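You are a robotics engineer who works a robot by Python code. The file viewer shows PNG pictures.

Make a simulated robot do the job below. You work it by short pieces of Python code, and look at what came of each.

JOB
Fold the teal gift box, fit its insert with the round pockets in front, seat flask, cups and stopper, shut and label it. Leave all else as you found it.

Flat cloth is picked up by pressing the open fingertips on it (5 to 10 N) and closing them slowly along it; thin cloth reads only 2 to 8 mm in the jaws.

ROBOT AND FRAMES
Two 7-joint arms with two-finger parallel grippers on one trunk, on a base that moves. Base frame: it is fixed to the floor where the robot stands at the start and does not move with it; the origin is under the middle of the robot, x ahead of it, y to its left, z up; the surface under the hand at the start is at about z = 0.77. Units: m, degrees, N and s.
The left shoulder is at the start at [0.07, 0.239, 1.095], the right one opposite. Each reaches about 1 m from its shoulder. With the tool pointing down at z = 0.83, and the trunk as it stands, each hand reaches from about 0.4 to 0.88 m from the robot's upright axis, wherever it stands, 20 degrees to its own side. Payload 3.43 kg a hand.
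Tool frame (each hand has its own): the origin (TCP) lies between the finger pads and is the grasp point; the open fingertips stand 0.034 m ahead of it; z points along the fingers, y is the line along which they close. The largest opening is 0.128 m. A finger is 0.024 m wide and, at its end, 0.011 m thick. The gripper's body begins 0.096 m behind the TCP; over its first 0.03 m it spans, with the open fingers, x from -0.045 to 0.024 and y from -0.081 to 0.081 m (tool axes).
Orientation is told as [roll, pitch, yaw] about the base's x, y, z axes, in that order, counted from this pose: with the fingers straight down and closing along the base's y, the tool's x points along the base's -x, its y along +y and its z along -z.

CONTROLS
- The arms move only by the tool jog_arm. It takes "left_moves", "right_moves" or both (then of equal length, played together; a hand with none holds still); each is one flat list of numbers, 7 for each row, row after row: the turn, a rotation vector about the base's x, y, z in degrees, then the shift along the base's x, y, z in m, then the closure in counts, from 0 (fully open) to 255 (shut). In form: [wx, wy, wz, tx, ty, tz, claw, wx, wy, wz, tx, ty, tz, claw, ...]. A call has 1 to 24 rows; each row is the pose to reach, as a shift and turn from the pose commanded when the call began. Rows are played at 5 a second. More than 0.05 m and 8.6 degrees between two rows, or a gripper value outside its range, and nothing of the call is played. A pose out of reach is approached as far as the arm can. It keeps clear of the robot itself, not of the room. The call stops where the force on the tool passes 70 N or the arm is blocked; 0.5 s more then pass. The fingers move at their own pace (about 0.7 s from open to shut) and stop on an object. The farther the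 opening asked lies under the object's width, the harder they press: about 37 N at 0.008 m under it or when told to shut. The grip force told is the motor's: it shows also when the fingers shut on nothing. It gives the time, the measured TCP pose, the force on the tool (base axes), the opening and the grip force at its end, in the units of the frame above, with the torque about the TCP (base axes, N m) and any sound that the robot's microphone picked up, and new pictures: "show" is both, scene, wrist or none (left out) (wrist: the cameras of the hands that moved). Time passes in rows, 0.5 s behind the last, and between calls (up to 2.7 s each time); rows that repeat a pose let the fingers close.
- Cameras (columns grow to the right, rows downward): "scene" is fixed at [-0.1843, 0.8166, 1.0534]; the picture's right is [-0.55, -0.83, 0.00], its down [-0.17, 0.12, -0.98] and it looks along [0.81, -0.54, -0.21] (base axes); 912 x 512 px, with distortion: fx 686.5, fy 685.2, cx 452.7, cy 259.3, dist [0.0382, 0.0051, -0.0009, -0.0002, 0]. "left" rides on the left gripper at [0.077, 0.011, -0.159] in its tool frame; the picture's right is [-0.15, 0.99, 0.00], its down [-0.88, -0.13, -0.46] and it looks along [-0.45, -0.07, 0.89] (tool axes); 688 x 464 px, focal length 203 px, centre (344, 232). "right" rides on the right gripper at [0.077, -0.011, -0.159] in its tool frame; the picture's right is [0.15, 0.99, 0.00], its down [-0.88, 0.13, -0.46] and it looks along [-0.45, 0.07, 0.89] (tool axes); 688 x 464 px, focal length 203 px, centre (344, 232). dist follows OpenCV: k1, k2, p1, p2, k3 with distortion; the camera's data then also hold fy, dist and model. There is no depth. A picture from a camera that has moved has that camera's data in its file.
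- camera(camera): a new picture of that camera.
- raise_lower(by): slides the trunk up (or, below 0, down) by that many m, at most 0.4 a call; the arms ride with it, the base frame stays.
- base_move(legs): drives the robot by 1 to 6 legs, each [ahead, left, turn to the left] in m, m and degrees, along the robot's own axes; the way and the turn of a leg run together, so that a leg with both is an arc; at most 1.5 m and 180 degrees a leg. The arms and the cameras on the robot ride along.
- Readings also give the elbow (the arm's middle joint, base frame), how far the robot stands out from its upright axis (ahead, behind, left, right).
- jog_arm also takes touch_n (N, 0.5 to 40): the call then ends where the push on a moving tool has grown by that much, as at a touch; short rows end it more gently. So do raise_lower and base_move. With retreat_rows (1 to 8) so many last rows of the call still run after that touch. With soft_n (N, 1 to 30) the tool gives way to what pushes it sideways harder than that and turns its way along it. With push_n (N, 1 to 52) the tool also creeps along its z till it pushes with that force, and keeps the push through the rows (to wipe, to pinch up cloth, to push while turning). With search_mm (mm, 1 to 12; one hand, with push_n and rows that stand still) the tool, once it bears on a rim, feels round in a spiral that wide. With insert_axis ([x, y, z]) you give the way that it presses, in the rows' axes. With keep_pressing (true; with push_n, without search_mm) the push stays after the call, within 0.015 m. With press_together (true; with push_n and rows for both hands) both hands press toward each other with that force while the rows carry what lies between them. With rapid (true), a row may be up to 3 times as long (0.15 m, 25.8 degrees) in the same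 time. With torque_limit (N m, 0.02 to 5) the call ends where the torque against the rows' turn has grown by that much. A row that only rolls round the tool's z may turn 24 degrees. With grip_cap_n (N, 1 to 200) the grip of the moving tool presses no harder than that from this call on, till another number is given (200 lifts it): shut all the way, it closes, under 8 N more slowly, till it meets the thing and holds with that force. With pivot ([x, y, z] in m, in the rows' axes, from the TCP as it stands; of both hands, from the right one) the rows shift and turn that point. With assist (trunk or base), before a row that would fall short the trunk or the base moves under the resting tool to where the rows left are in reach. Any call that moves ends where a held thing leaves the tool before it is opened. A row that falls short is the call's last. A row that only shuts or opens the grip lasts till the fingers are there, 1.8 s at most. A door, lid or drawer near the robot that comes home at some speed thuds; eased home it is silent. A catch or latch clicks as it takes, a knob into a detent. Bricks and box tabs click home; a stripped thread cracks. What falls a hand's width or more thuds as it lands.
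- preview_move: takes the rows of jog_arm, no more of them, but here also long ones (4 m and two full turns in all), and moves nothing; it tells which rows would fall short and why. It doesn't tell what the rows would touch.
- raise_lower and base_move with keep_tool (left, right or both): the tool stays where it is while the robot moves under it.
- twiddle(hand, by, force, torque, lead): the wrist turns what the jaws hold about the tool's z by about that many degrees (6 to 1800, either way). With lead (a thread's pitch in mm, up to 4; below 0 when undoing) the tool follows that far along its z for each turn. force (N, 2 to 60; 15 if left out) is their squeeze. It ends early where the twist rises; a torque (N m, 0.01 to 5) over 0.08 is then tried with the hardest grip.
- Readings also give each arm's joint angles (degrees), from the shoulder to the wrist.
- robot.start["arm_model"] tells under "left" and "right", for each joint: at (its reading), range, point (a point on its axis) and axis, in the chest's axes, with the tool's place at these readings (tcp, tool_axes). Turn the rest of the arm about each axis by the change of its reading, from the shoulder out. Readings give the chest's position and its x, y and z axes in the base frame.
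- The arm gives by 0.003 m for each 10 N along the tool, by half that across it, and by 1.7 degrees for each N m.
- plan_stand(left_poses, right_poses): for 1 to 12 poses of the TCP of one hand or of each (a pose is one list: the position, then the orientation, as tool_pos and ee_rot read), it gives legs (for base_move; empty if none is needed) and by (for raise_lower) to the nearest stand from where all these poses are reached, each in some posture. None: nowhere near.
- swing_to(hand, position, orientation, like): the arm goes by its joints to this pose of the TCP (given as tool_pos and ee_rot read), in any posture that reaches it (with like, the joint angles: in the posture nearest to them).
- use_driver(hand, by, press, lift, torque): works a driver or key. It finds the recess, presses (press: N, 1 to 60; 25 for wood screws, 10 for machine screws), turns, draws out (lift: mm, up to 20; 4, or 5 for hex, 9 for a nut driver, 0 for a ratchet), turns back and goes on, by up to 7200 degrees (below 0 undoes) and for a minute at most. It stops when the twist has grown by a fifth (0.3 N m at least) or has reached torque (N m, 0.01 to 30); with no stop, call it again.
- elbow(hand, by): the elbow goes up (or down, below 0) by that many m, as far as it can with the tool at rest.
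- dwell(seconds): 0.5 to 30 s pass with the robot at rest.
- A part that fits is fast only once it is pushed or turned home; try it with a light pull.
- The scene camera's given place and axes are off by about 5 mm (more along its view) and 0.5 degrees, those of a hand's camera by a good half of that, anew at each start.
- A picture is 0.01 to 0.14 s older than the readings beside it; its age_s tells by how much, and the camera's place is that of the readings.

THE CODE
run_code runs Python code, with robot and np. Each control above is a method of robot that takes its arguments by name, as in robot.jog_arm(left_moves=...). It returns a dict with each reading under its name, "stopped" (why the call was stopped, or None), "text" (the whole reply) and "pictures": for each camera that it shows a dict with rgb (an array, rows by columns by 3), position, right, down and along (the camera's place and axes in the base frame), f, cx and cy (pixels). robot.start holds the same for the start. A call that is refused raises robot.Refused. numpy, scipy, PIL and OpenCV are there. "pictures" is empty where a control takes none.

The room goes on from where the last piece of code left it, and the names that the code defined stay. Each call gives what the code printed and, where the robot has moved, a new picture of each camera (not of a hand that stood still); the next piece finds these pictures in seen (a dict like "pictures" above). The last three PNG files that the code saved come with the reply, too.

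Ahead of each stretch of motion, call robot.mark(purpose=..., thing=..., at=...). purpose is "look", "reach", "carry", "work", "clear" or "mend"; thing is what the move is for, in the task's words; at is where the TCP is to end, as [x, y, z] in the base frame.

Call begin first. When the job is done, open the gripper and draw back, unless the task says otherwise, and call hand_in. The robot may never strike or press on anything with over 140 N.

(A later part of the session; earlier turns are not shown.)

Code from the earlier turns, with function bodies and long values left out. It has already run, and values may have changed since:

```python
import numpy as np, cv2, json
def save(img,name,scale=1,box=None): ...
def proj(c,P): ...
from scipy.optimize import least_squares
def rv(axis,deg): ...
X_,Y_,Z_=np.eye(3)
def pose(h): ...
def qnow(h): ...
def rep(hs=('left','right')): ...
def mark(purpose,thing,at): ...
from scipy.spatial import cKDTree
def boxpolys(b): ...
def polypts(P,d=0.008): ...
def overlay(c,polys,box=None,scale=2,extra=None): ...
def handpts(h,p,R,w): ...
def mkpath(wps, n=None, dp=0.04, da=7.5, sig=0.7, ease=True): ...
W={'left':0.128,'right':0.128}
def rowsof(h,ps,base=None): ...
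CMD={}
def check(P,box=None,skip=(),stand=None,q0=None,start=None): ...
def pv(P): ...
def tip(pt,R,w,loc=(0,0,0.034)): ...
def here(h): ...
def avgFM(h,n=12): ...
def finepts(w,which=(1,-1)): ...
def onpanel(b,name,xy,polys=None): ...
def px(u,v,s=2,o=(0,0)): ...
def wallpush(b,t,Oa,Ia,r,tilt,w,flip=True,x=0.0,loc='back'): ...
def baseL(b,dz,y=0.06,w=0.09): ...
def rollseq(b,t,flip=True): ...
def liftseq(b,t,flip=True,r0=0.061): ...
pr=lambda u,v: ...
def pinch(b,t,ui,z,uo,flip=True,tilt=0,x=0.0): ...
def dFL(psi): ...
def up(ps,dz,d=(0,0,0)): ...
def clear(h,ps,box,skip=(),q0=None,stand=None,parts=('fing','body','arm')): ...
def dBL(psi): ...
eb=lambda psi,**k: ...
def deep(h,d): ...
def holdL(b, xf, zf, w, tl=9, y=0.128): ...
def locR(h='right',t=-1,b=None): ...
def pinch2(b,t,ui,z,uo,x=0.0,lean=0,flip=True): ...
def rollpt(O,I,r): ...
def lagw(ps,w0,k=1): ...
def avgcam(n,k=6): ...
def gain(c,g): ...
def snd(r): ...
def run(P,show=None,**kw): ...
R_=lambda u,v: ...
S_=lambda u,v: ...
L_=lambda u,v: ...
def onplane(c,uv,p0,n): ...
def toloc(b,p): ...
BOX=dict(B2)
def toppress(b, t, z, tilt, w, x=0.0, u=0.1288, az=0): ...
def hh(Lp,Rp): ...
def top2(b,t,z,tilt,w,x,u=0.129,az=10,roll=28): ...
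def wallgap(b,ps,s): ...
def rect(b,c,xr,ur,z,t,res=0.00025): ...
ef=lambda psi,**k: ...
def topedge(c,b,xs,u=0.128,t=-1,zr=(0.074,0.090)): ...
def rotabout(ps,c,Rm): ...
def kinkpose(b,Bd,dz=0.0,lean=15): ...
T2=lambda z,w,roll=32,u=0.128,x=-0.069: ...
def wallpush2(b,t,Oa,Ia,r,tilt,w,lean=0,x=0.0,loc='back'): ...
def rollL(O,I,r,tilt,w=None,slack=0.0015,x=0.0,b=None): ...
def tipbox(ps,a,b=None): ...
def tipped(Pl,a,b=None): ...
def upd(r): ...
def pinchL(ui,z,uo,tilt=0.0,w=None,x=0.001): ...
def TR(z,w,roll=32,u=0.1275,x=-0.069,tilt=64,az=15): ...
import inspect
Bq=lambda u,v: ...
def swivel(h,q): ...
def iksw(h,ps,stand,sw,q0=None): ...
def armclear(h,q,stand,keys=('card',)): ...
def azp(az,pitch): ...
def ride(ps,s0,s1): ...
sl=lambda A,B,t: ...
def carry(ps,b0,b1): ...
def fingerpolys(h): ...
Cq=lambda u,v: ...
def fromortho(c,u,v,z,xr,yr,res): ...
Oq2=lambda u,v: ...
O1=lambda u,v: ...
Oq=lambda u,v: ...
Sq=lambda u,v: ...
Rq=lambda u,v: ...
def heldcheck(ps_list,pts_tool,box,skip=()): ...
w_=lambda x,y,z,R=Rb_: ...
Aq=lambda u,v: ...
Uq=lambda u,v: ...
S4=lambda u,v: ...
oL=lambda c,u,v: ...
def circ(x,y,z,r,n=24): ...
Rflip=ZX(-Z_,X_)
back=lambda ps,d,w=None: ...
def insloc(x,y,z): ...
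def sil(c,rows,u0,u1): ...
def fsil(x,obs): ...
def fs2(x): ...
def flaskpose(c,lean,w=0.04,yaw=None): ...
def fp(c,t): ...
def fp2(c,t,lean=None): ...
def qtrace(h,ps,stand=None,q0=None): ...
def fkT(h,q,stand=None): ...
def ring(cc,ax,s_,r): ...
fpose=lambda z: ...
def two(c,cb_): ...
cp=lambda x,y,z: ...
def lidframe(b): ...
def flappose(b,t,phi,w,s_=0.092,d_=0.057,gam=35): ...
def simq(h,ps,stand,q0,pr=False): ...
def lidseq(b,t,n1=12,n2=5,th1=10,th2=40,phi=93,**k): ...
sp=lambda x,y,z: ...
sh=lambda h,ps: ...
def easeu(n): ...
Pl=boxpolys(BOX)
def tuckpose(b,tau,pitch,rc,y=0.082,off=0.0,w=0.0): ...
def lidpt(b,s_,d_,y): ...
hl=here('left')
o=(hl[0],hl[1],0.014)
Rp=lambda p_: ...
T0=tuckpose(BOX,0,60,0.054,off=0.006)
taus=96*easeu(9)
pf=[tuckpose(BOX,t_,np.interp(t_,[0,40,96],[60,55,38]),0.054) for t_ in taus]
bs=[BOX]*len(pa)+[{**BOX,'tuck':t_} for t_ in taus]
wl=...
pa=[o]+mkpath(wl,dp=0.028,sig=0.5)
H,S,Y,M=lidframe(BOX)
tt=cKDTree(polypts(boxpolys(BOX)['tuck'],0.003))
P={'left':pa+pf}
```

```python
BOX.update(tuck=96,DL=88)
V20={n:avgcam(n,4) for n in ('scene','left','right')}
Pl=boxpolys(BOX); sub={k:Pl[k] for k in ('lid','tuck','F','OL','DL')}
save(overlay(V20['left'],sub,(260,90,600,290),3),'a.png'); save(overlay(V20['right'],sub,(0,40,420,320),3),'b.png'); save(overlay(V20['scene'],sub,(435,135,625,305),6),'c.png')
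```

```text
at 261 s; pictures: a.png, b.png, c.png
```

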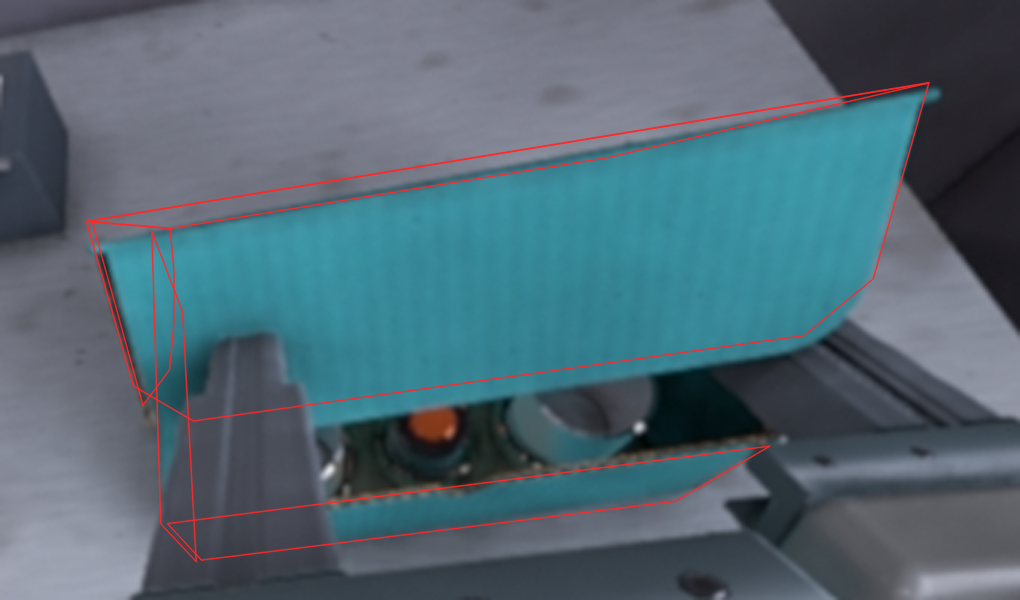

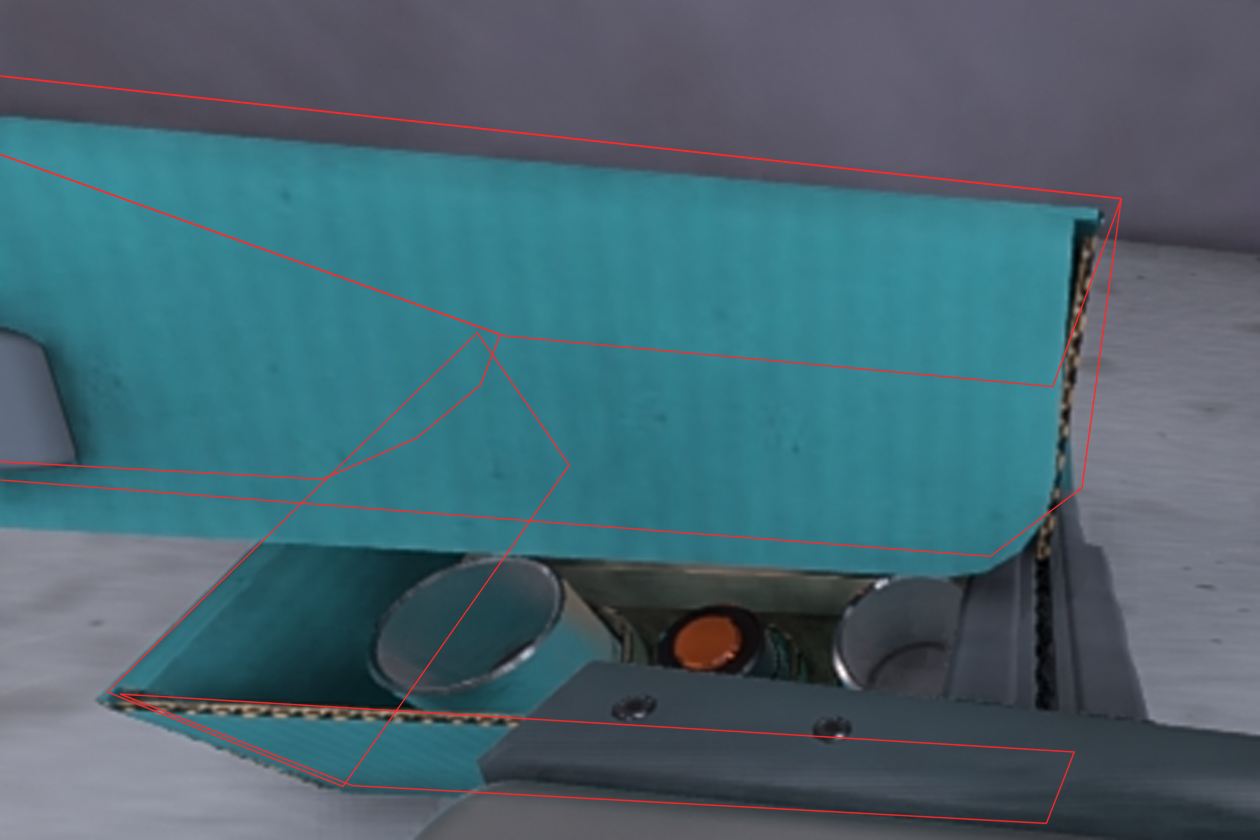

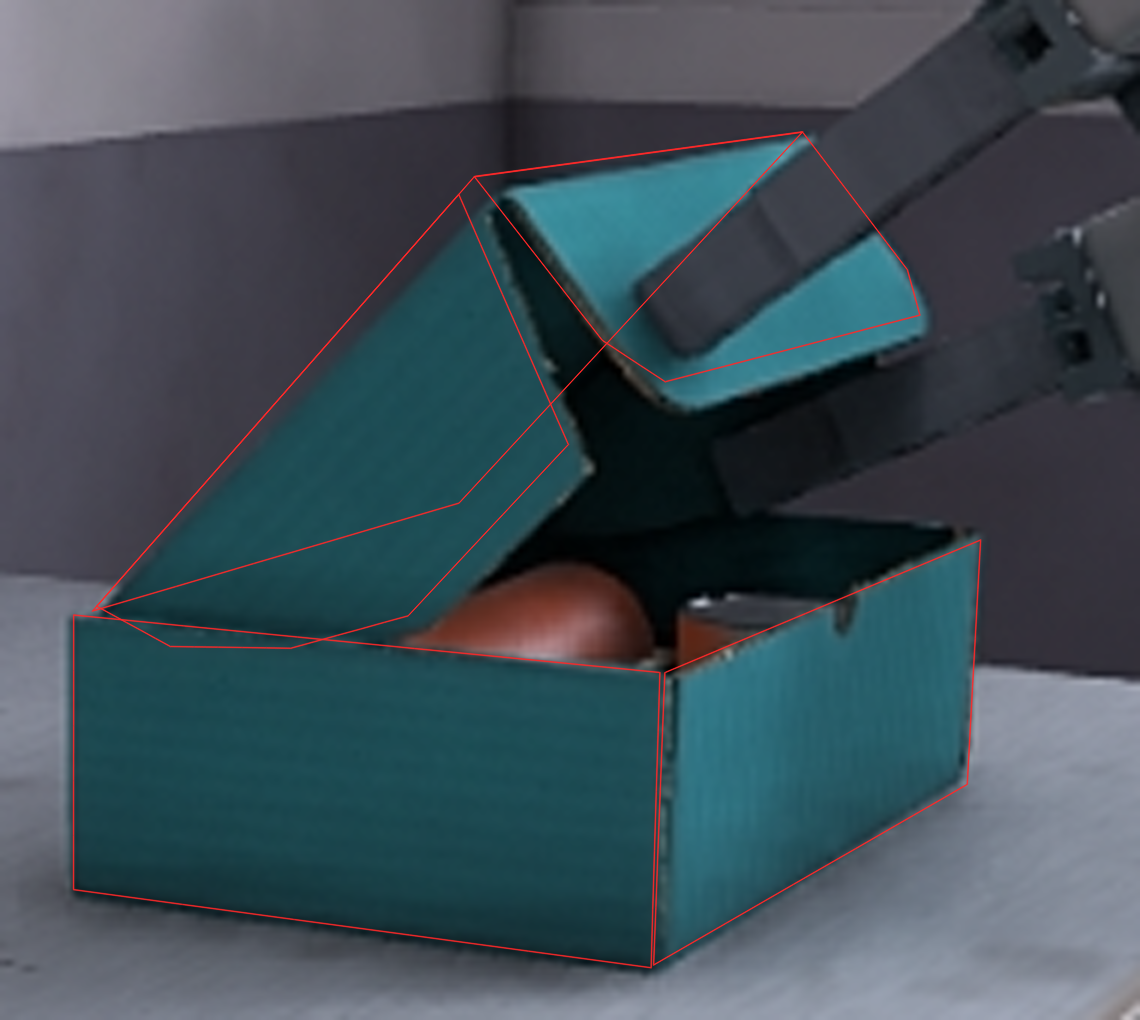

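```python
def fit2(b0,keys,pts,lines=()):
    def f(x):
        b={**b0,**dict(zip(keys,x))}; Pl=boxpolys(b); r=[]
        for c,n,xy,uv in pts: r+=list(proj(c,onpanel(b,n,xy,Pl))-uv)
        for c,n,xy0,xy1,uv in lines:
            a=proj(c,onpanel(b,n,xy0,Pl)); e=proj(c,onpanel(b,n,xy1,Pl))-a; e/=np.linalg.norm(e); d=np.array(uv)-a; r.append(e[0]*d[1]-e[1]*d[0])
        return np.r_[r,[(x[i]-b0.get(k,0))/(0.05 if k in('x','y','z') else 30) for i,k in enumerate(keys)]]
    s=least_squares(f,[b0.get(k,0)+1e-6 for k in keys],loss='soft_l1',x_scale=[0.001 if k in('x','y','z') else 0.3 for k in keys])
    print({k:round(float(v),4) for k,v in zip(keys,s.x)},'res',s.fun[:-len(keys)].round(1))
    return {**b0,**{k:float(v) for k,v in zip(keys,s.x)}}
s,l,rr=V20['scene'],V20['left'],V20['right']
Sq=lambda u,v:px(u,v,6,(435,135)); Lq=lambda u,v:px(u,v,3,(260,90)); Rq=lambda u,v:px(u,v,3,(0,40))
xt=0.4065
pts=[(s,'OL',(0.0885,0.133),Sq(74,893)),(s,'OL',(-0.0885,0.133),Sq(662,970)),(s,'F',(-0.1655,0.131),Sq(676,678)),(s,'F',(-0.1655,-0.131),Sq(976,537)),
 (s,'lid',(0.3365,0.123),Sq(497,200)),(s,'lid',(0.3365,-0.123),Sq(812,140)),(s,'DL',(0.305,0.191),Sq(590,467)),
 (l,'lid',(0.3365,0.124),Lq(92,247)),(l,'lid',(0.3365,-0.124),Lq(940,93)),(l,'F',(-0.1655,-0.131),Lq(780,440)),
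 (rr,'lid',(0.3365,-0.124),Rq(1100,215)),(rr,'F',(-0.1655,0.131),Rq(112,705))]
ln=[(c_,'tuck',(xt,0.1),(xt,-0.1),uv) for c_,uv in ((s,Sq(690,408)),(s,Sq(905,338)),(l,Lq(320,427)),(l,Lq(790,353)),(rr,Rq(0,528)),(rr,Rq(980,573)))]
B2=fit2(BOX,['x','y','yaw','lid','tuck','F','B'],pts,ln)
Pl=boxpolys(B2); sub={k:Pl[k] for k in ('lid','tuck','F','OL','DL')}
save(overlay(s,sub,(435,135,625,305),6),'c.png')
H,S,Y,M=lidframe(B2); p,R=pose('left'); t_=np.radians(B2['tuck']); U=S*np.cos(t_)+M*np.sin(t_); N=S*np.sin(t_)-M*np.cos(t_)
for sx in (1,-1): q=p+R@[sx*0.012,0,0.034]-H-0.17*S; print('corner r,n',q@U,q@N)
```

```text
{'x': 0.0589, 'y': 0.0073, 'yaw': 0.4603, 'lid': 42.4439, 'tuck': 93.014, 'F': 88.0908, 'B': 91.6151} res [-0.3  0.3  0.3  0.1  0.8 -0.9 -0.2  0.2  1.4 -2.2 -0.2 -0.   0.2 -1.1 -1.7  0.5 -2.7  1.  -2.9  0.   8.8  1.5  0.7  0.8  2.4  1.3  0.4  0.7  2.3 -1.1]
corner r,n 0.03540836559122609 0.0007264118895576097
corner r,n 0.05930513767565332 -0.0014637070340303253
at 261 s; pictures: c.png
```

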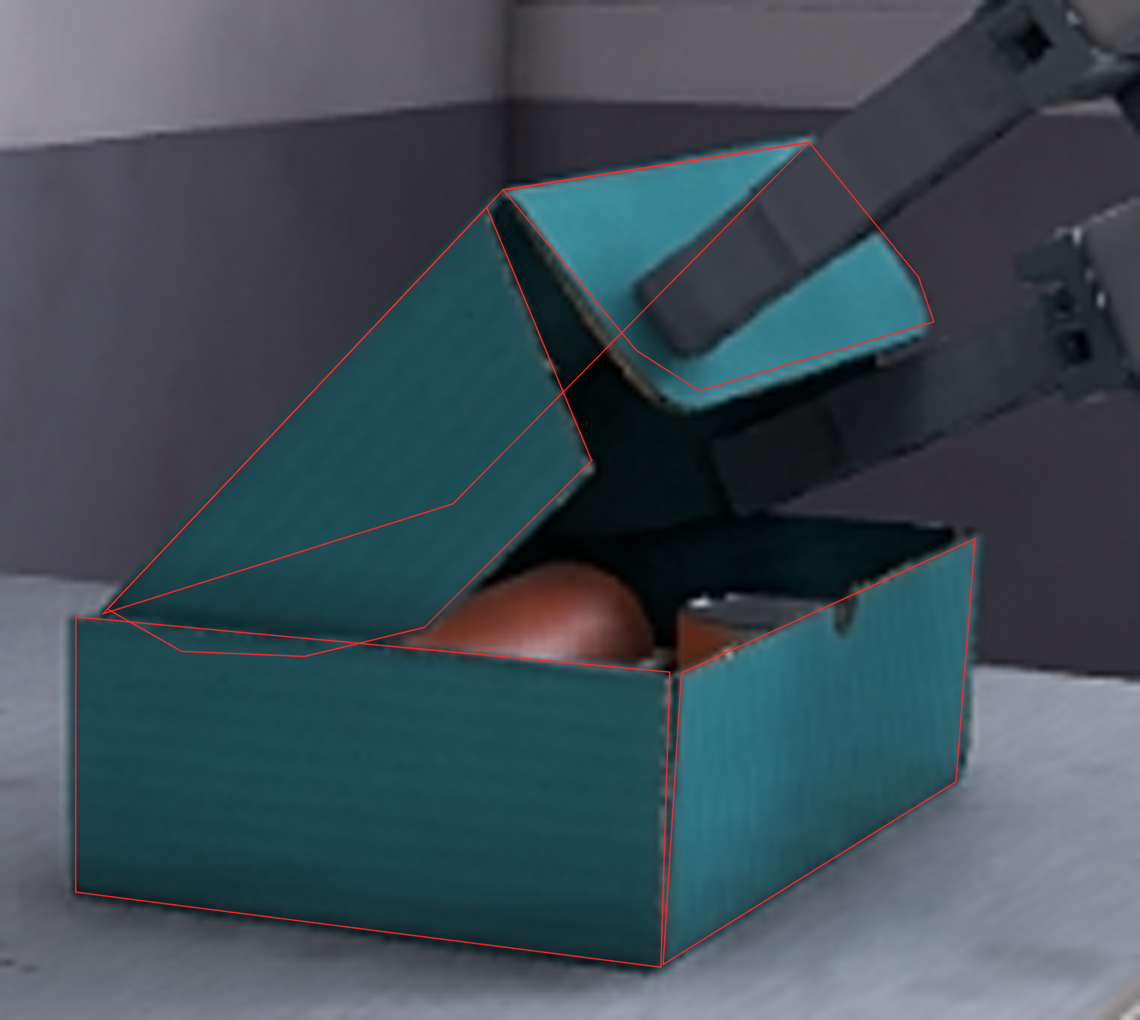

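```python
best=None
for xt in (0.4065,0.409,0.411):
    ln=[(c_,'tuck',(xt,0.1),(xt,-0.1),uv) for c_,uv in ((s,Sq(690,408)),(s,Sq(905,338)),(l,Lq(320,427)),(l,Lq(790,353)))]
    B2=fit2({**BOX,'B':90.5},['x','y','yaw','lid','tuck','F'],pts[:10],ln)
print(swivel('right',qnow('right')))
B2=fit2({**BOX,'B':90.5},['x','y','yaw','lid','tuck','F'],pts[:10],[(c_,'tuck',(0.409,0.1),(0.409,-0.1),uv) for c_,uv in ((s,Sq(690,408)),(s,Sq(905,338)),(l,Lq(320,427)),(l,Lq(790,353)))])
def toppose(b,s_,pitch,y=0.02,off=0.0):
    H,S,Y,M=lidframe(b); R=rv(Z_,b['yaw'])@rv(Y_,-(90-pitch))@Rflip
    return tip(H+s_*S+y*Y-M*(0.0015+off),R,0.0,loc=(-0.012,0,0.034))
CMD.pop('right',None); hr=here('right'); tp0=hr[0]+hr[1][:,2]*0.034; print(tp0)
def rt(pt,dp,w,yaw=0): return tip(pt,rv(Z_,yaw)@rv(hr[1][:,1]*np.sign(hr[1][1,1]),dp)@hr[1],w)
o=(hr[0]+[0,-0.002,0],hr[1],0.015)
TP=toppose(B2,0.07,85,off=0.008)
wr=[o,rt(tp0+[-0.016,-0.004,0.001],4,0.016,2),rt(tp0+[-0.038,-0.006,0.002],9,0.016,5),rt(tp0+[-0.04,-0.03,0.004],11,0.012,8),rt(tp0+[-0.025,-0.068,0.02],18,0.004,10),
    tip([0.085,-0.17,0.945],sl(hr[1],TP[1],0.7),0),tip([0.125,-0.10,0.955],TP[1],0),up(TP,0.015,(0.008,-0.03,0)),TP]
pr_=[o]+mkpath(wr[:4],dp=0.016,da=4,sig=0.3,ease=False)+mkpath(wr[3:],dp=0.035,sig=0.5)
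P={'right':pr_}; check(P,B2); pv(P); qtrace('right',pr_[:8])
```

```text
{'x': 0.059, 'y': 0.0046, 'yaw': 0.1178, 'lid': 44.1465, 'tuck': 93.0412, 'F': 88.4715} res [ 0.1 -0.2  0.3 -0.2  0.5 -1.2  0.2  0.1  1.3 -1.6  0.5  0.5 -0.3 -0.5  1.3  0.  -0.6  2.1 -1.1 -0.1  1.7  0.5  0.8  0.2]
{'x': 0.0591, 'y': 0.0048, 'yaw': 0.2154, 'lid': 43.8385, 'tuck': 94.7726, 'F': 88.3176} res [ 0.1 -0.1  0.4 -0.2  0.7 -1.2  0.2  0.1  1.  -2.  -0.   0.2 -0.4 -1.   1.  -0.9 -0.7  0.7 -1.1 -0.2  0.3 -0.7  0.1 -0.2]
{'x': 0.059, 'y': 0.0048, 'yaw': 0.1671, 'lid': 43.6226, 'tuck': 96.5526, 'F': 88.3869} res [ 0.1 -0.1  0.3 -0.2  0.6 -1.2  0.2  0.1  0.7 -2.3 -0.2 -0.1 -0.6 -1.3  0.7 -1.6 -0.6 -0.  -1.2 -0.1 -1.  -1.8 -0.2 -0.7]
(np.float64(21.843258993767652), np.float64(0.3319747554655215), np.float64(0.33271279702984585))
{'x': 0.0591, 'y': 0.0048, 'yaw': 0.2154, 'lid': 43.8385, 'tuck': 94.7726, 'F': 88.3176} res [ 0.1 -0.1  0.4 -0.2  0.7 -1.2  0.2  0.1  1.  -2.  -0.   0.2 -0.4 -1.   1.  -0.9 -0.7  0.7 -1.1 -0.2  0.3 -0.7  0.1 -0.2]
[ 0.0456 -0.1103  0.8743]
rows 18 ik {'right': array([0.013, 1.573])} q {'right': array([ 118.,   11., -121.,   74.,  -60.,   74.,   52.])}
  near: r-fing-b_IR 0.004@0, r-fing-b_OR 0.005@0, r-fing-b_DR 0.005@0, r-fing-b_tuck 0.007@0, r-fing-b_lid 0.009@17, r-fing-b_FR 0.009@1, r-fing-b_F 0.024@4, r-fing-b_BR 0.033@0
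every row is in reach
0 [ 116   32 -137  139 -161   84  132] e0.002 sw37 d0.34
1 [ 114   37 -133  141 -160   82  126] e0.001 sw32 d0.33
2 [ 115   40 -131  141 -156   78  120] e0.008 sw30 d0.33
3 [ 117   42 -130  141 -152   74  116] e0.013 sw28 d0.33
4 [ 118   46 -130  141 -150   69  112] e0.013 sw27 d0.33
5 [ 119   50 -130  141 -149   66  107] e0.011 sw25 d0.33
6 [ 122   53 -131  140 -144   62  101] e0.000 sw23 d0.33
7 [ 128   54 -132  134 -129   55   89] e0.000 sw23 d0.37
at 261 s; pictures: scene
```

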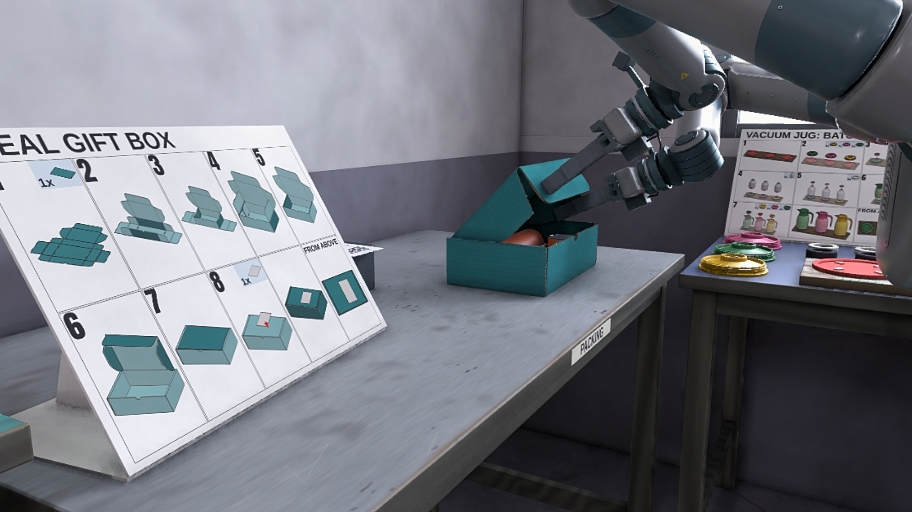

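```python
BOX.update(B2)
def panels(b):
    Pl=boxpolys(b); Pl['tuck']=np.array([onpanel(b,'tuck',xy,Pl) for xy in [(.3355,-.119),(.3355,.119),(.39,.119),(.403,.113),(.409,.10),(.409,-.10),(.403,-.113),(.39,-.119)]]); return Pl
def fineclear(h,ps,b,names,sub=3):
    Pl=panels(b); tr={k:cKDTree(polypts(Pl[k],0.002)) for k in names}; out=[]
    for i,(a,c) in enumerate(zip(ps[:-1],ps[1:])):
        best={k:9 for k in names}; zmin=9
        for t in np.linspace(0,1,sub+1)[1:]:
            p=a[0]*(1-t)+c[0]*t; R=sl(a[1],c[1],t); w=a[2]*(1-t)+c[2]*t; f=finepts(w); Q=(np.vstack(f) if isinstance(f,list) else f)@R.T+p; zmin=min(zmin,Q[:,2].min())
            for k in names: best[k]=min(best[k],tr[k].query(Q)[0].min()-0.0015)
        print(i+1,{k:round(float(v),4) for k,v in best.items()},'zmin %.4f'%zmin)
Bc={**BOX,'DR':89,'y':BOX['y']+0.003}
fineclear('right',pr_[:10],Bc,('DR','tuck','lid'))
```

```text
1 {'DR': 0.0022, 'tuck': 0.0029, 'lid': 0.0501} zmin 0.8631
2 {'DR': 0.0042, 'tuck': 0.0043, 'lid': 0.0584} zmin 0.8640
3 {'DR': 0.006, 'tuck': 0.0071, 'lid': 0.0668} zmin 0.8650
4 {'DR': 0.0054, 'tuck': 0.011, 'lid': 0.0728} zmin 0.8660
5 {'DR': 0.0063, 'tuck': 0.0162, 'lid': 0.0742} zmin 0.8672
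6 {'DR': 0.0122, 'tuck': 0.0234, 'lid': 0.0692} zmin 0.8707
7 {'DR': 0.0309, 'tuck': 0.035, 'lid': 0.0619} zmin 0.8808
8 {'DR': 0.0416, 'tuck': 0.0468, 'lid': 0.0449} zmin 0.8953
9 {'DR': 0.0387, 'tuck': 0.0433, 'lid': 0.0388} zmin 0.9114
at 261 s; pictures: none, as the robot has not moved
```

```python
TP=toppose(BOX,0.07,85,off=0.008)
wr=[o,rt(tp0+[-0.016,-0.004,0.002],4,0.016,2),rt(tp0+[-0.039,-0.006,0.0035],9,0.016,5),rt(tp0+[-0.042,-0.03,0.0055],11,0.012,8),rt(tp0+[-0.025,-0.068,0.022],18,0.004,10),
    tip([0.085,-0.17,0.945],sl(hr[1],TP[1],0.7),0),tip([0.125,-0.10,0.955],TP[1],0),up(TP,0.015,(0.008,-0.03,0)),TP]
pr_=[o]+mkpath(wr[:4],dp=0.016,da=4,sig=0.3,ease=False)+mkpath(wr[3:],dp=0.035,sig=0.5)
P={'right':pr_}; print(robot.preview_move(right_moves=rowsof('right',pr_))['text'])
mark('reach','lid',TP[0])
r=run(P); rep()
V21={n:avgcam(n,4) for n in ('scene','left','right')}
Pl=panels(BOX); sub={k:Pl[k] for k in ('lid','tuck','F','OL','DL')}
save(overlay(V21['left'],sub,(260,90,600,290),3),'a.png'); save(overlay(V21['right'],sub,None,1.7),'b.png'); save(overlay(V21['scene'],sub,(435,135,625,305),6),'c.png')
```

```text
right hand would fall short: row 5 (row 5: joint 4 at its end (1 is at the shoulder); short by 0.013 m and 2.0 degrees; another posture of the arm reaches the last pose; with assist the robot looks for a place from which the rows are in reach)
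off right [-0.1306 -0.1451 -0.051 ]
  > right hand out of reach, approached as far as the arm can: row 5 (row 5: joint 4 at its end (1 is at the shoulder); short by 0.013 m and 2.0 degrees)
t 262.8 stopped: None []
  l p [-0.0324  0.0904  0.966 ] z [ 0.788 -0.018 -0.616] x [ 0.616 -0.01   0.788] F [-2.6 -0.4  2.2] M [ 0.02 -0.02 -0.02] w 0.0 g 9.8 q [ 118.   14. -108.  132. -124.   89.  122.]
  r p [-0.0184 -0.1201  0.8991] z [ 0.828  0.044 -0.559] x [ 0.56  -0.014  0.828] F [-1.3  0.3  0.1] M [-0.02 -0.02 -0.01] w 0.0145 g 0.1 q [ 110.   46. -120.  144. -152.   81.  111.]
at 263 s; pictures: scene, right, a.png, b.png, c.png
```

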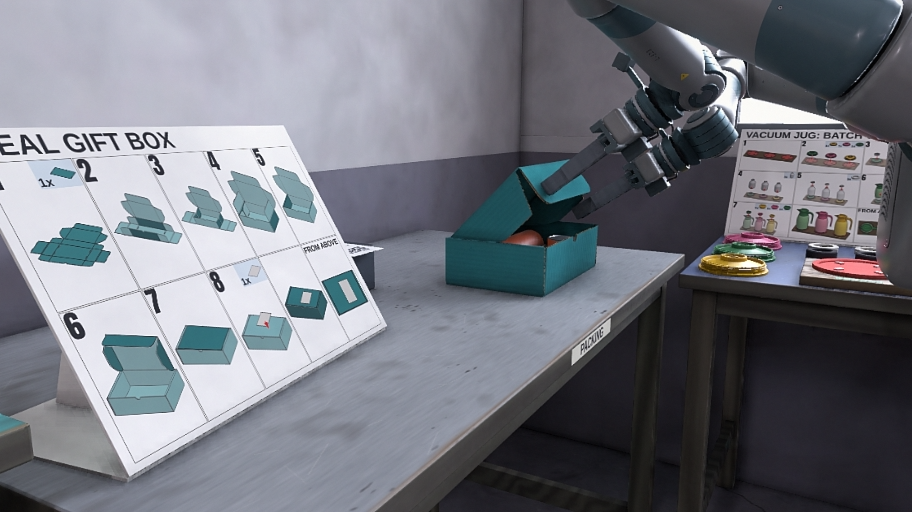

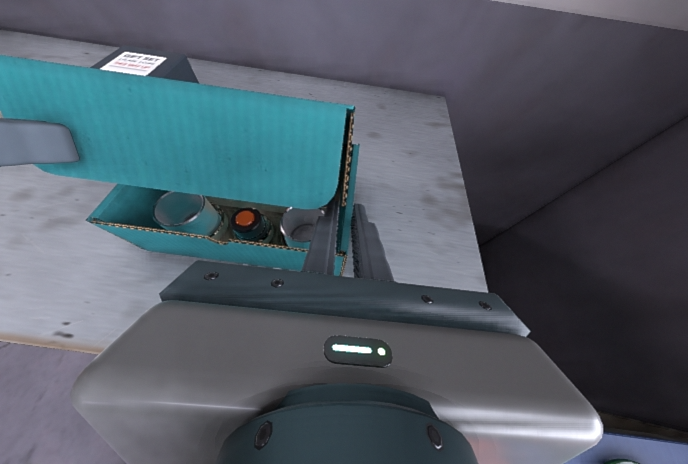

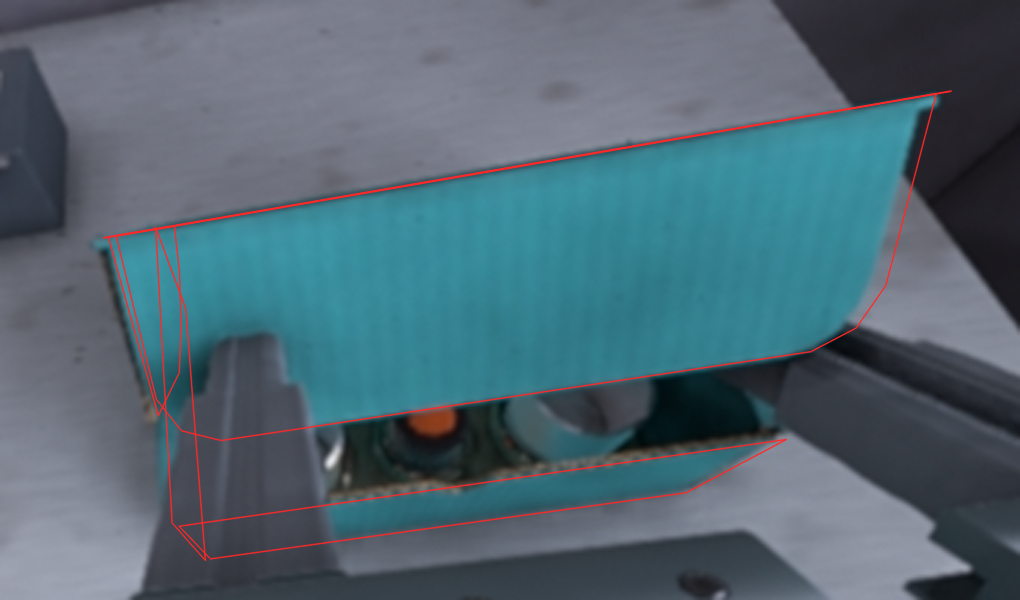

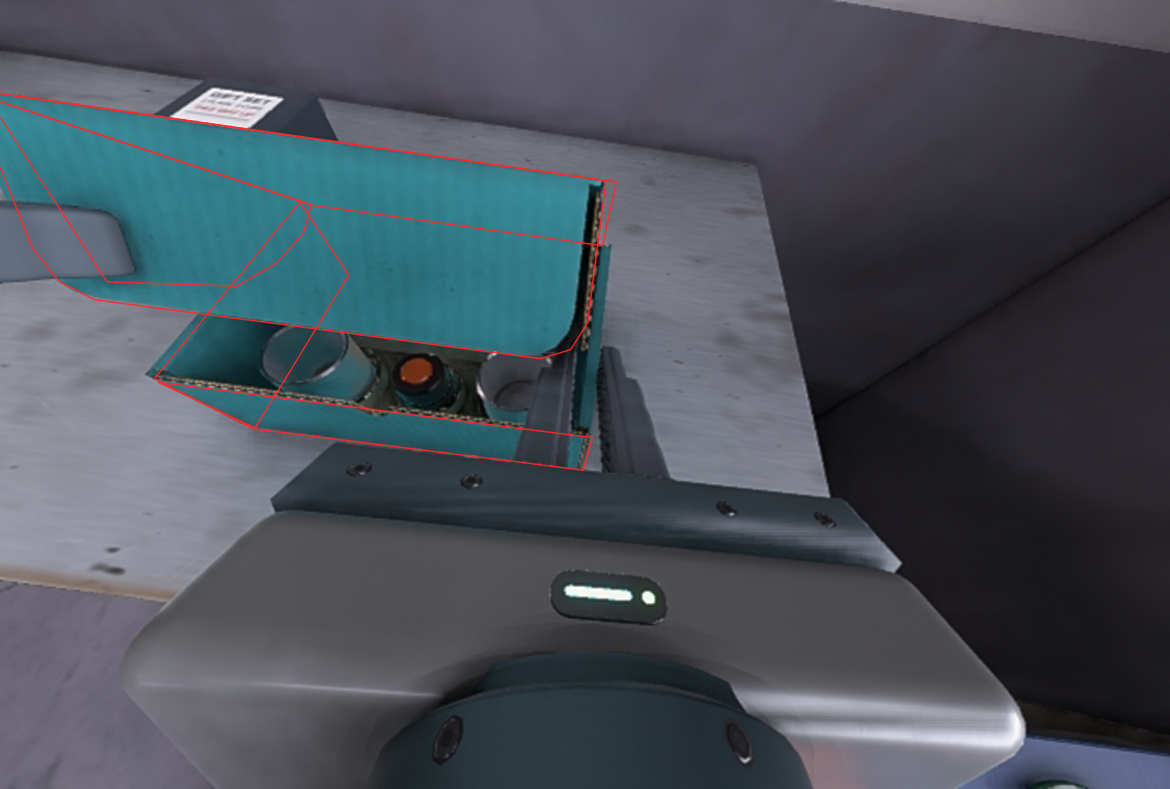

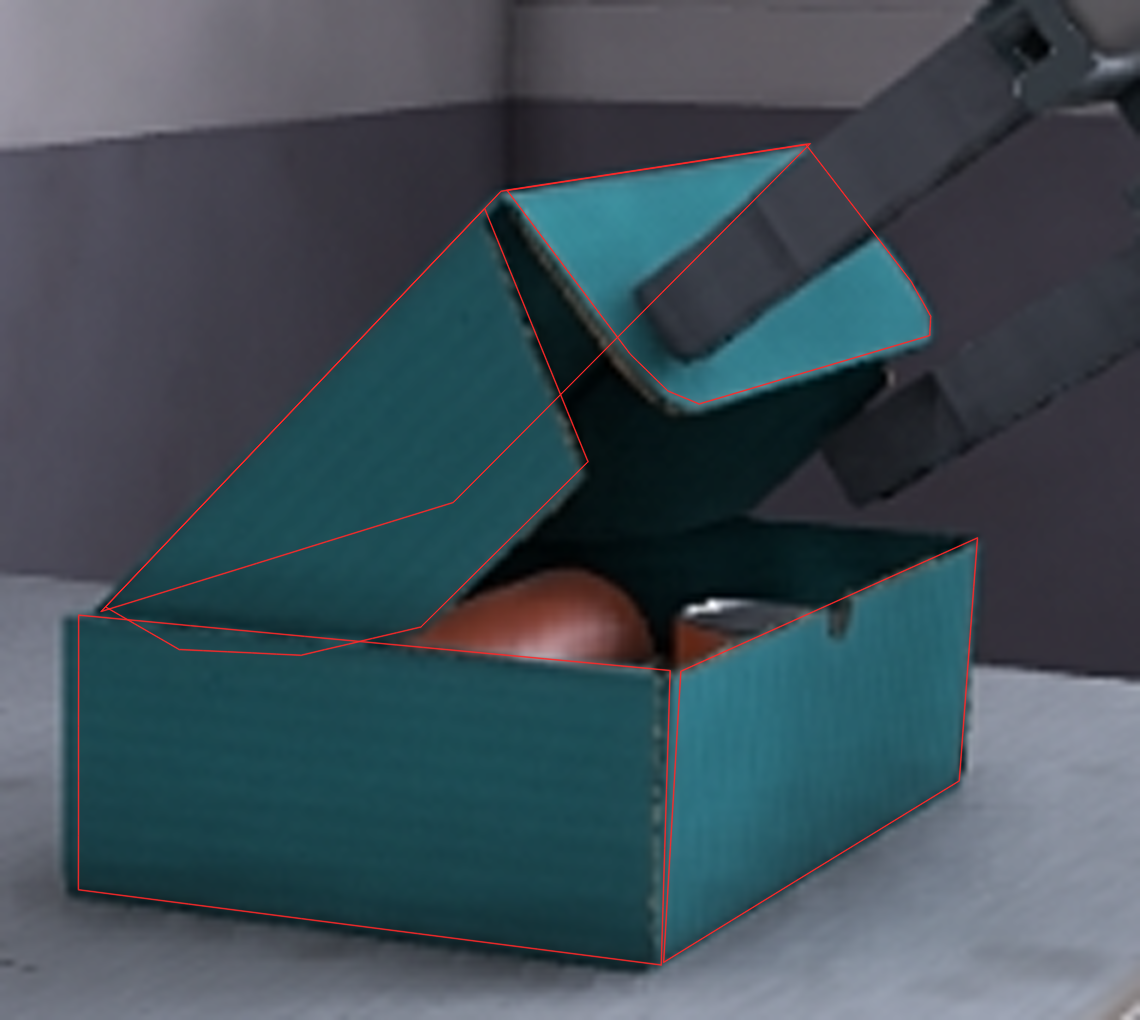

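```python
def safe(P):
    n=len(next(iter(P.values()))); assert n<=24,n
    t=robot.preview_move(**{h+'_moves':rowsof(h,P[h],here(h)[:2]) for h in P})['text']; print(t); return 'every row' in t
CMD.pop('right',None); W['right']=0.0145; hr=here('right'); tp0=hr[0]+hr[1][:,2]*0.034; print(tp0)
BOX.update(x=0.0605,y=0.0065,yaw=-0.4,lid=44.5)
TP=toppose(BOX,0.07,85,off=0.008)
wr=[hr,rt(tp0+[-0.001,-0.022,0.000],3,0.011,1),rt(tp0+[0.0,-0.046,0.003],7,0.006,2),rt(tp0+[0.02,-0.062,0.02],16,0.002,3),
    tip([0.085,-0.17,0.945],sl(hr[1],TP[1],0.7),0),tip([0.125,-0.10,0.955],TP[1],0),up(TP,0.015,(0.008,-0.03,0)),TP]
pr_=mkpath(wr[:3],dp=0.02,da=4,sig=0.3,ease=False)+mkpath(wr[2:],dp=0.035,sig=0.5)
P={'right':pr_}; check(P,BOX); ok=safe(P)
fineclear('right',[hr]+pr_[:7],{**BOX,'DR':89,'y':BOX['y']+0.002},('DR','tuck','lid'))
```

```text
[ 0.0098 -0.1186  0.8801]
rows 15 ik {'right': array([0.01, 1.25])} q {'right': array([ 116.,   12., -117.,   73.,  -63.,   76.,   53.])}
  near: r-fing-b_DR 0.005@0, r-fing-b_lid 0.009@14, r-fing-b_OR 0.011@0, r-fing-b_IR 0.011@0, r-fing-b_FR 0.015@0, r-fing-b_tuck 0.016@0, r-fing-b_F 0.028@0
every row is in reach
1 {'DR': 0.0006, 'tuck': 0.008, 'lid': 0.0686} zmin 0.8696
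2 {'DR': 0.0061, 'tuck': 0.0161, 'lid': 0.0691} zmin 0.8703
3 {'DR': 0.0225, 'tuck': 0.03, 'lid': 0.0719} zmin 0.8720
4 {'DR': 0.0364, 'tuck': 0.04, 'lid': 0.0666} zmin 0.8765
5 {'DR': 0.0421, 'tuck': 0.0464, 'lid': 0.0533} zmin 0.8876
6 {'DR': 0.0433, 'tuck': 0.0484, 'lid': 0.0433} zmin 0.9030
7 {'DR': 0.0392, 'tuck': 0.0449, 'lid': 0.0392} zmin 0.9194
at 263 s; pictures: scene
```

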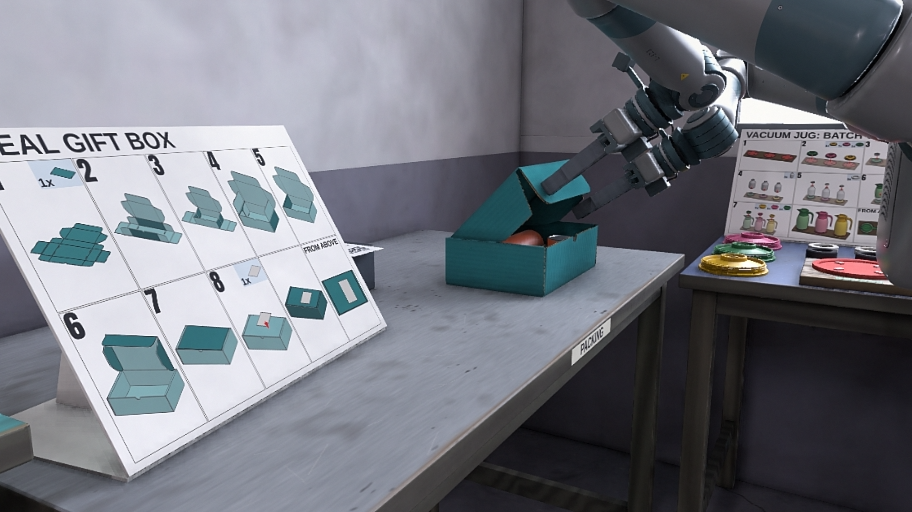

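```python
wr[1]=rt(tp0+[-0.003,-0.014,-0.003],3,0.013,1); wr[2]=rt(tp0+[-0.002,-0.046,0.0],7,0.006,2)
pr_=[wr[1],rt(tp0+[-0.003,-0.031,-0.002],5,0.009,1.5),wr[2]]+mkpath(wr[2:],dp=0.035,sig=0.5)
P={'right':pr_}; fineclear('right',[hr]+pr_[:4],{**BOX,'DR':89,'y':BOX['y']+0.002},('DR','tuck','lid'))
assert safe(P)
mark('reach','lid',TP[0])
r=run(P); rep()
V21={n:avgcam(n,4) for n in ('scene','left','right')}
Pl=panels(BOX); sub={k:Pl[k] for k in ('lid','tuck','F','OL','DL')}
save(overlay(V21['left'],sub,(260,90,600,290),3),'a.png'); save(overlay(V21['right'],sub,None,1.7),'b.png'); save(overlay(V21['scene'],sub,(435,135,625,305),6),'c.png')
```

```text
1 {'DR': 0.0019, 'tuck': 0.0087, 'lid': 0.0698} zmin 0.8669
2 {'DR': 0.007, 'tuck': 0.0173, 'lid': 0.0728} zmin 0.8673
3 {'DR': 0.0231, 'tuck': 0.0317, 'lid': 0.0755} zmin 0.8690
4 {'DR': 0.0364, 'tuck': 0.0409, 'lid': 0.0681} zmin 0.8740
every row is in reach
t 266.3 stopped: None []
  l p [-0.0329  0.0907  0.9645] z [ 0.788 -0.015 -0.616] x [ 0.616 -0.008  0.788] F [-1.6 -1.   1.7] M [-0.06  0.02  0.03] w 0.0 g 10.4 q [ 118.   14. -108.  132. -124.   89.  122.]
  r p [0.1141 0.0268 0.9494] z [ 0.084 -0.002 -0.996] x [ 0.996 -0.006  0.084] F [-0.5 -0.3  0.1] M [-0.02  0.02  0.01] w 0.0 g 29.0 q [ 116.   13. -115.   74.  -64.   77.   54.]
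at 266 s; pictures: scene, right, a.png, b.png, c.png
```

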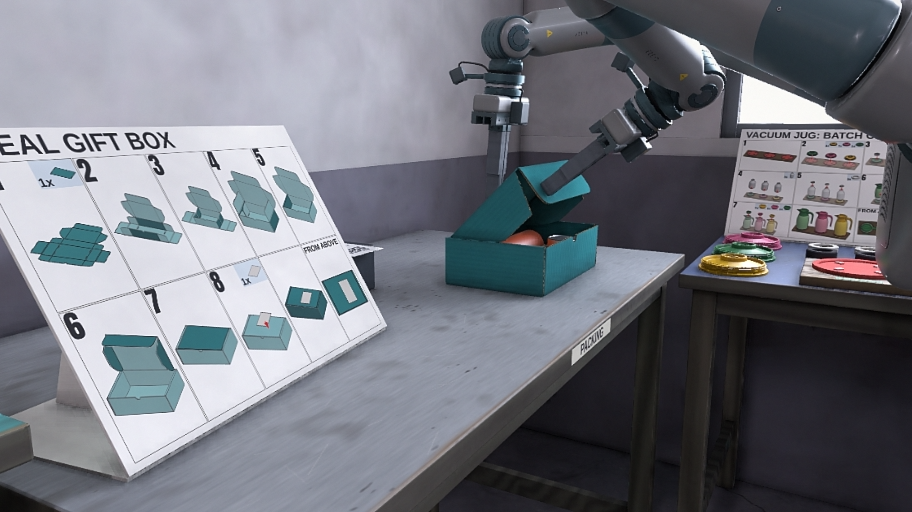

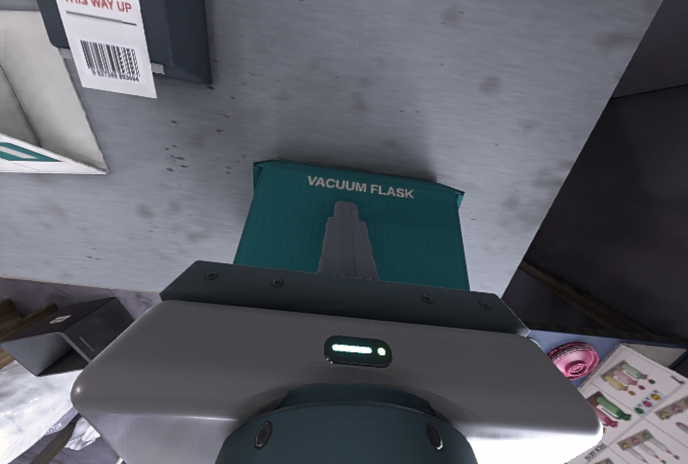

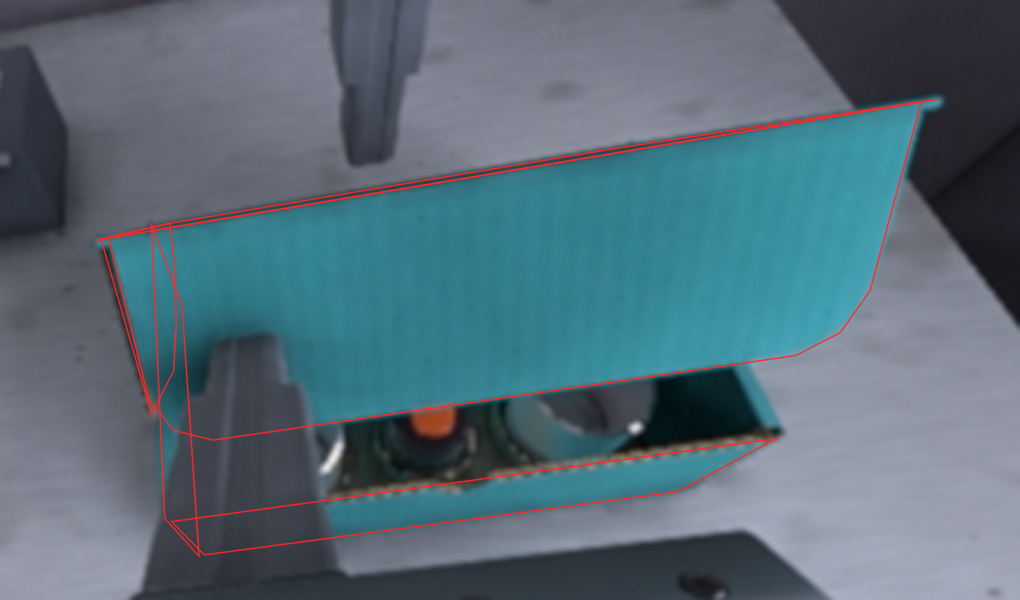

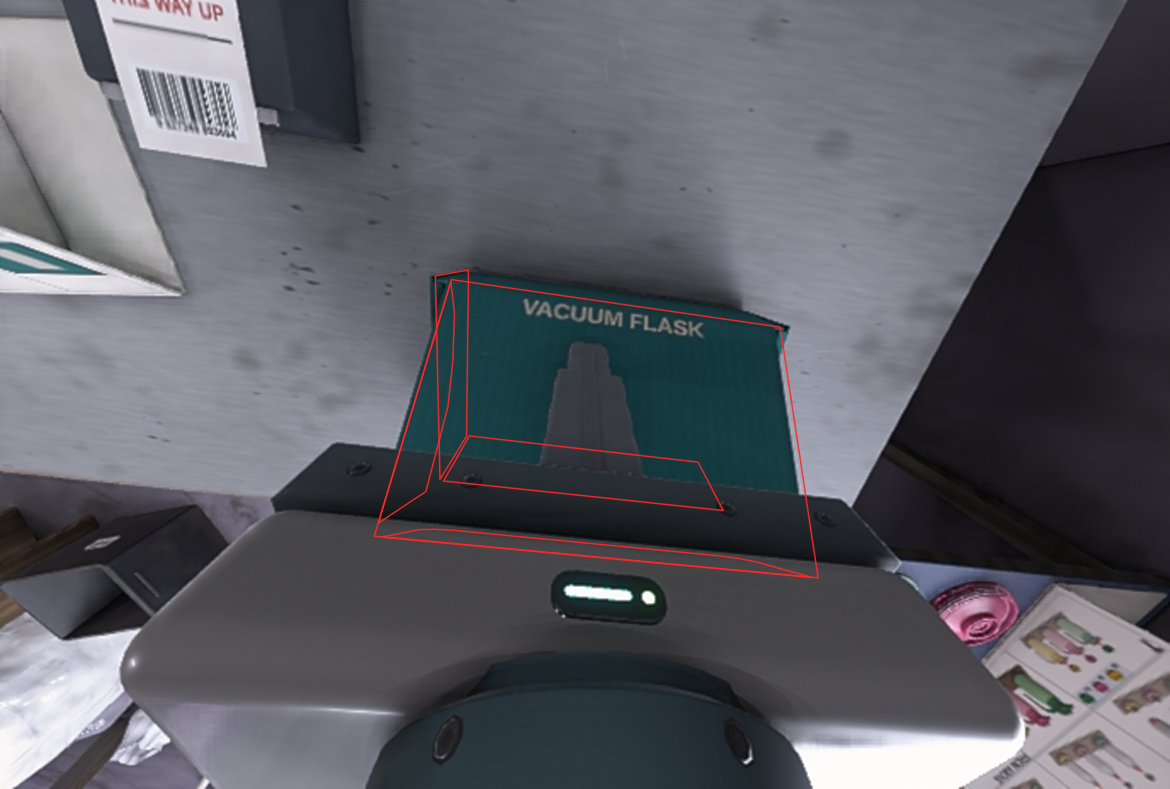

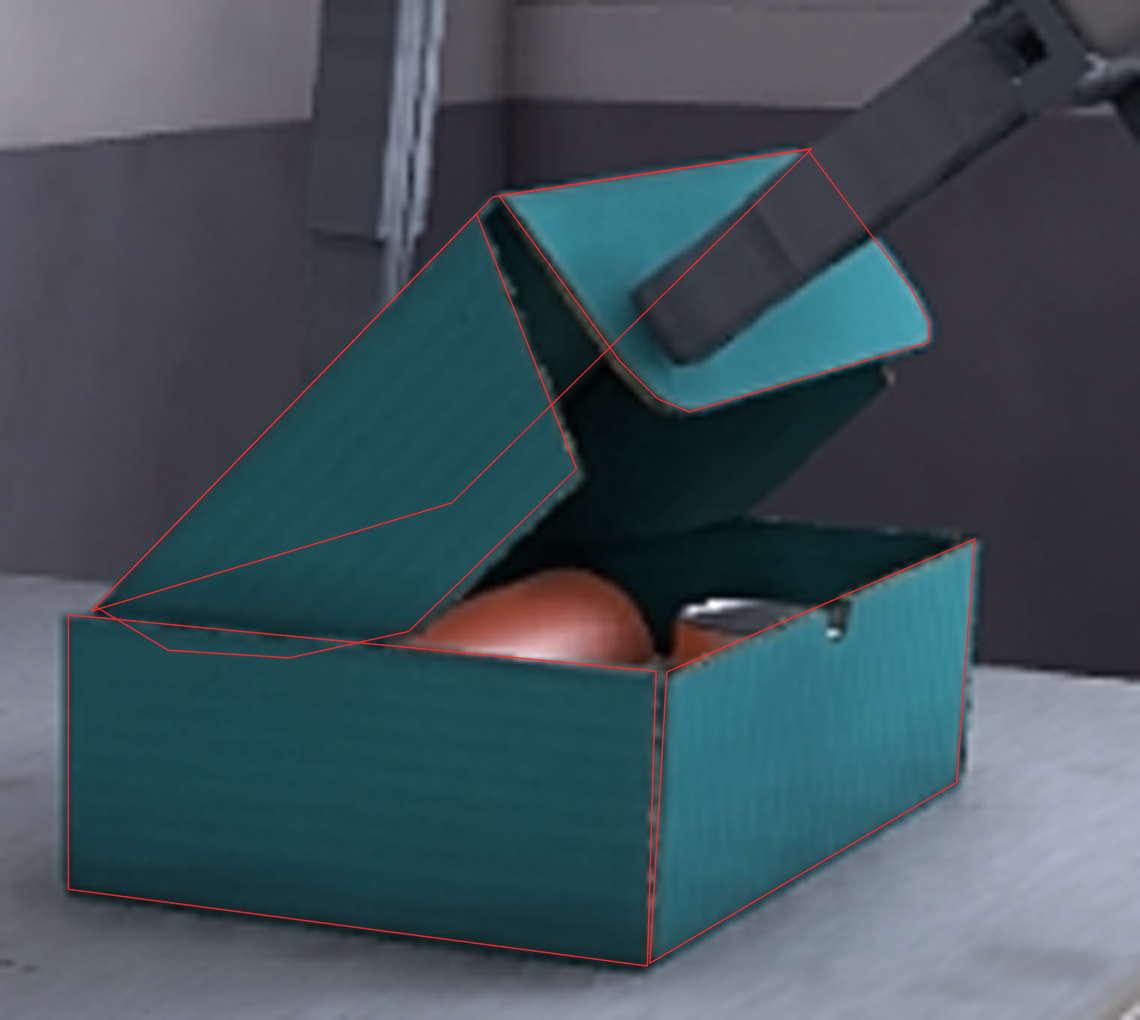

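```python
CMD.clear(); hl=here('left'); hr=here('right')
def tuckframe(b):
    H,S,Y,M=lidframe(b); t_=np.radians(b['tuck']); return H+0.17*S,S*np.cos(t_)+M*np.sin(t_),S*np.sin(t_)-M*np.cos(t_),Y
Cc_,U,N,Y=tuckframe(BOX); cs_=[]
for sx in (1,-1): q=hl[0]+hl[1]@[sx*0.012,0,0.034]-Cc_; cs_.append((q@U,q@N,q@Y)); print('corner r,n,y',np.round(cs_[-1],4))
ns=min(cs_[0][1],cs_[1][1]); r0=cs_[0][0]; y0=cs_[0][2]
def Lpose(b,pitch,r_,n_):
    Cc_,U,N,Y=tuckframe(b); return tip(Cc_+r_*U+n_*N+y0*Y,rv(Y_,pitch-38)@hl[1],0.0,loc=(0.012,0,0.034))
pl_=[];pr_=[];bs=[]
for off in (0.003,0.0): pl_.append(hl); pr_.append(toppose(BOX,0.07,85,off=off)); bs.append(BOX)
for u in easeu(7):
    b={**BOX,'lid':44.5+(60.5-44.5)*u,'tuck':BOX['tuck']+(105-BOX['tuck'])*u}; bs.append(b)
    pl_.append(Lpose(b,38-4*u,r0,np.interp(u,[0,0.15,1],[cs_[0][1],ns,ns-0.001]))); pr_.append(toppose(b,0.07,85,off=-0.0015*min(1,u*4)))
P={'left':pl_,'right':pr_}; check(P,bs,skip=('lid','tuck')); ok=safe(P); print(pl_[-1][0],pr_[-1][0])
```

```text
corner r,n,y [0.0364 0.0032 0.0832]
corner r,n,y [0.0603 0.0023 0.0833]
rows 9 ik {'left': array([0.   , 0.001]), 'right': array([0., 0.])} q {'left': array([ 113.,   10., -114.,  135., -134.,   94.,  131.]), 'right': array([ 115.,   14., -117.,   80.,  -66.,   74.,   58.])}
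  near: l-fing-b_F 0.027@8, l-fing-b_DL 0.032@8
every row is in reach
[-0.0462  0.0908  0.915 ] [0.0947 0.0263 0.9274]
at 266 s; pictures: scene
```

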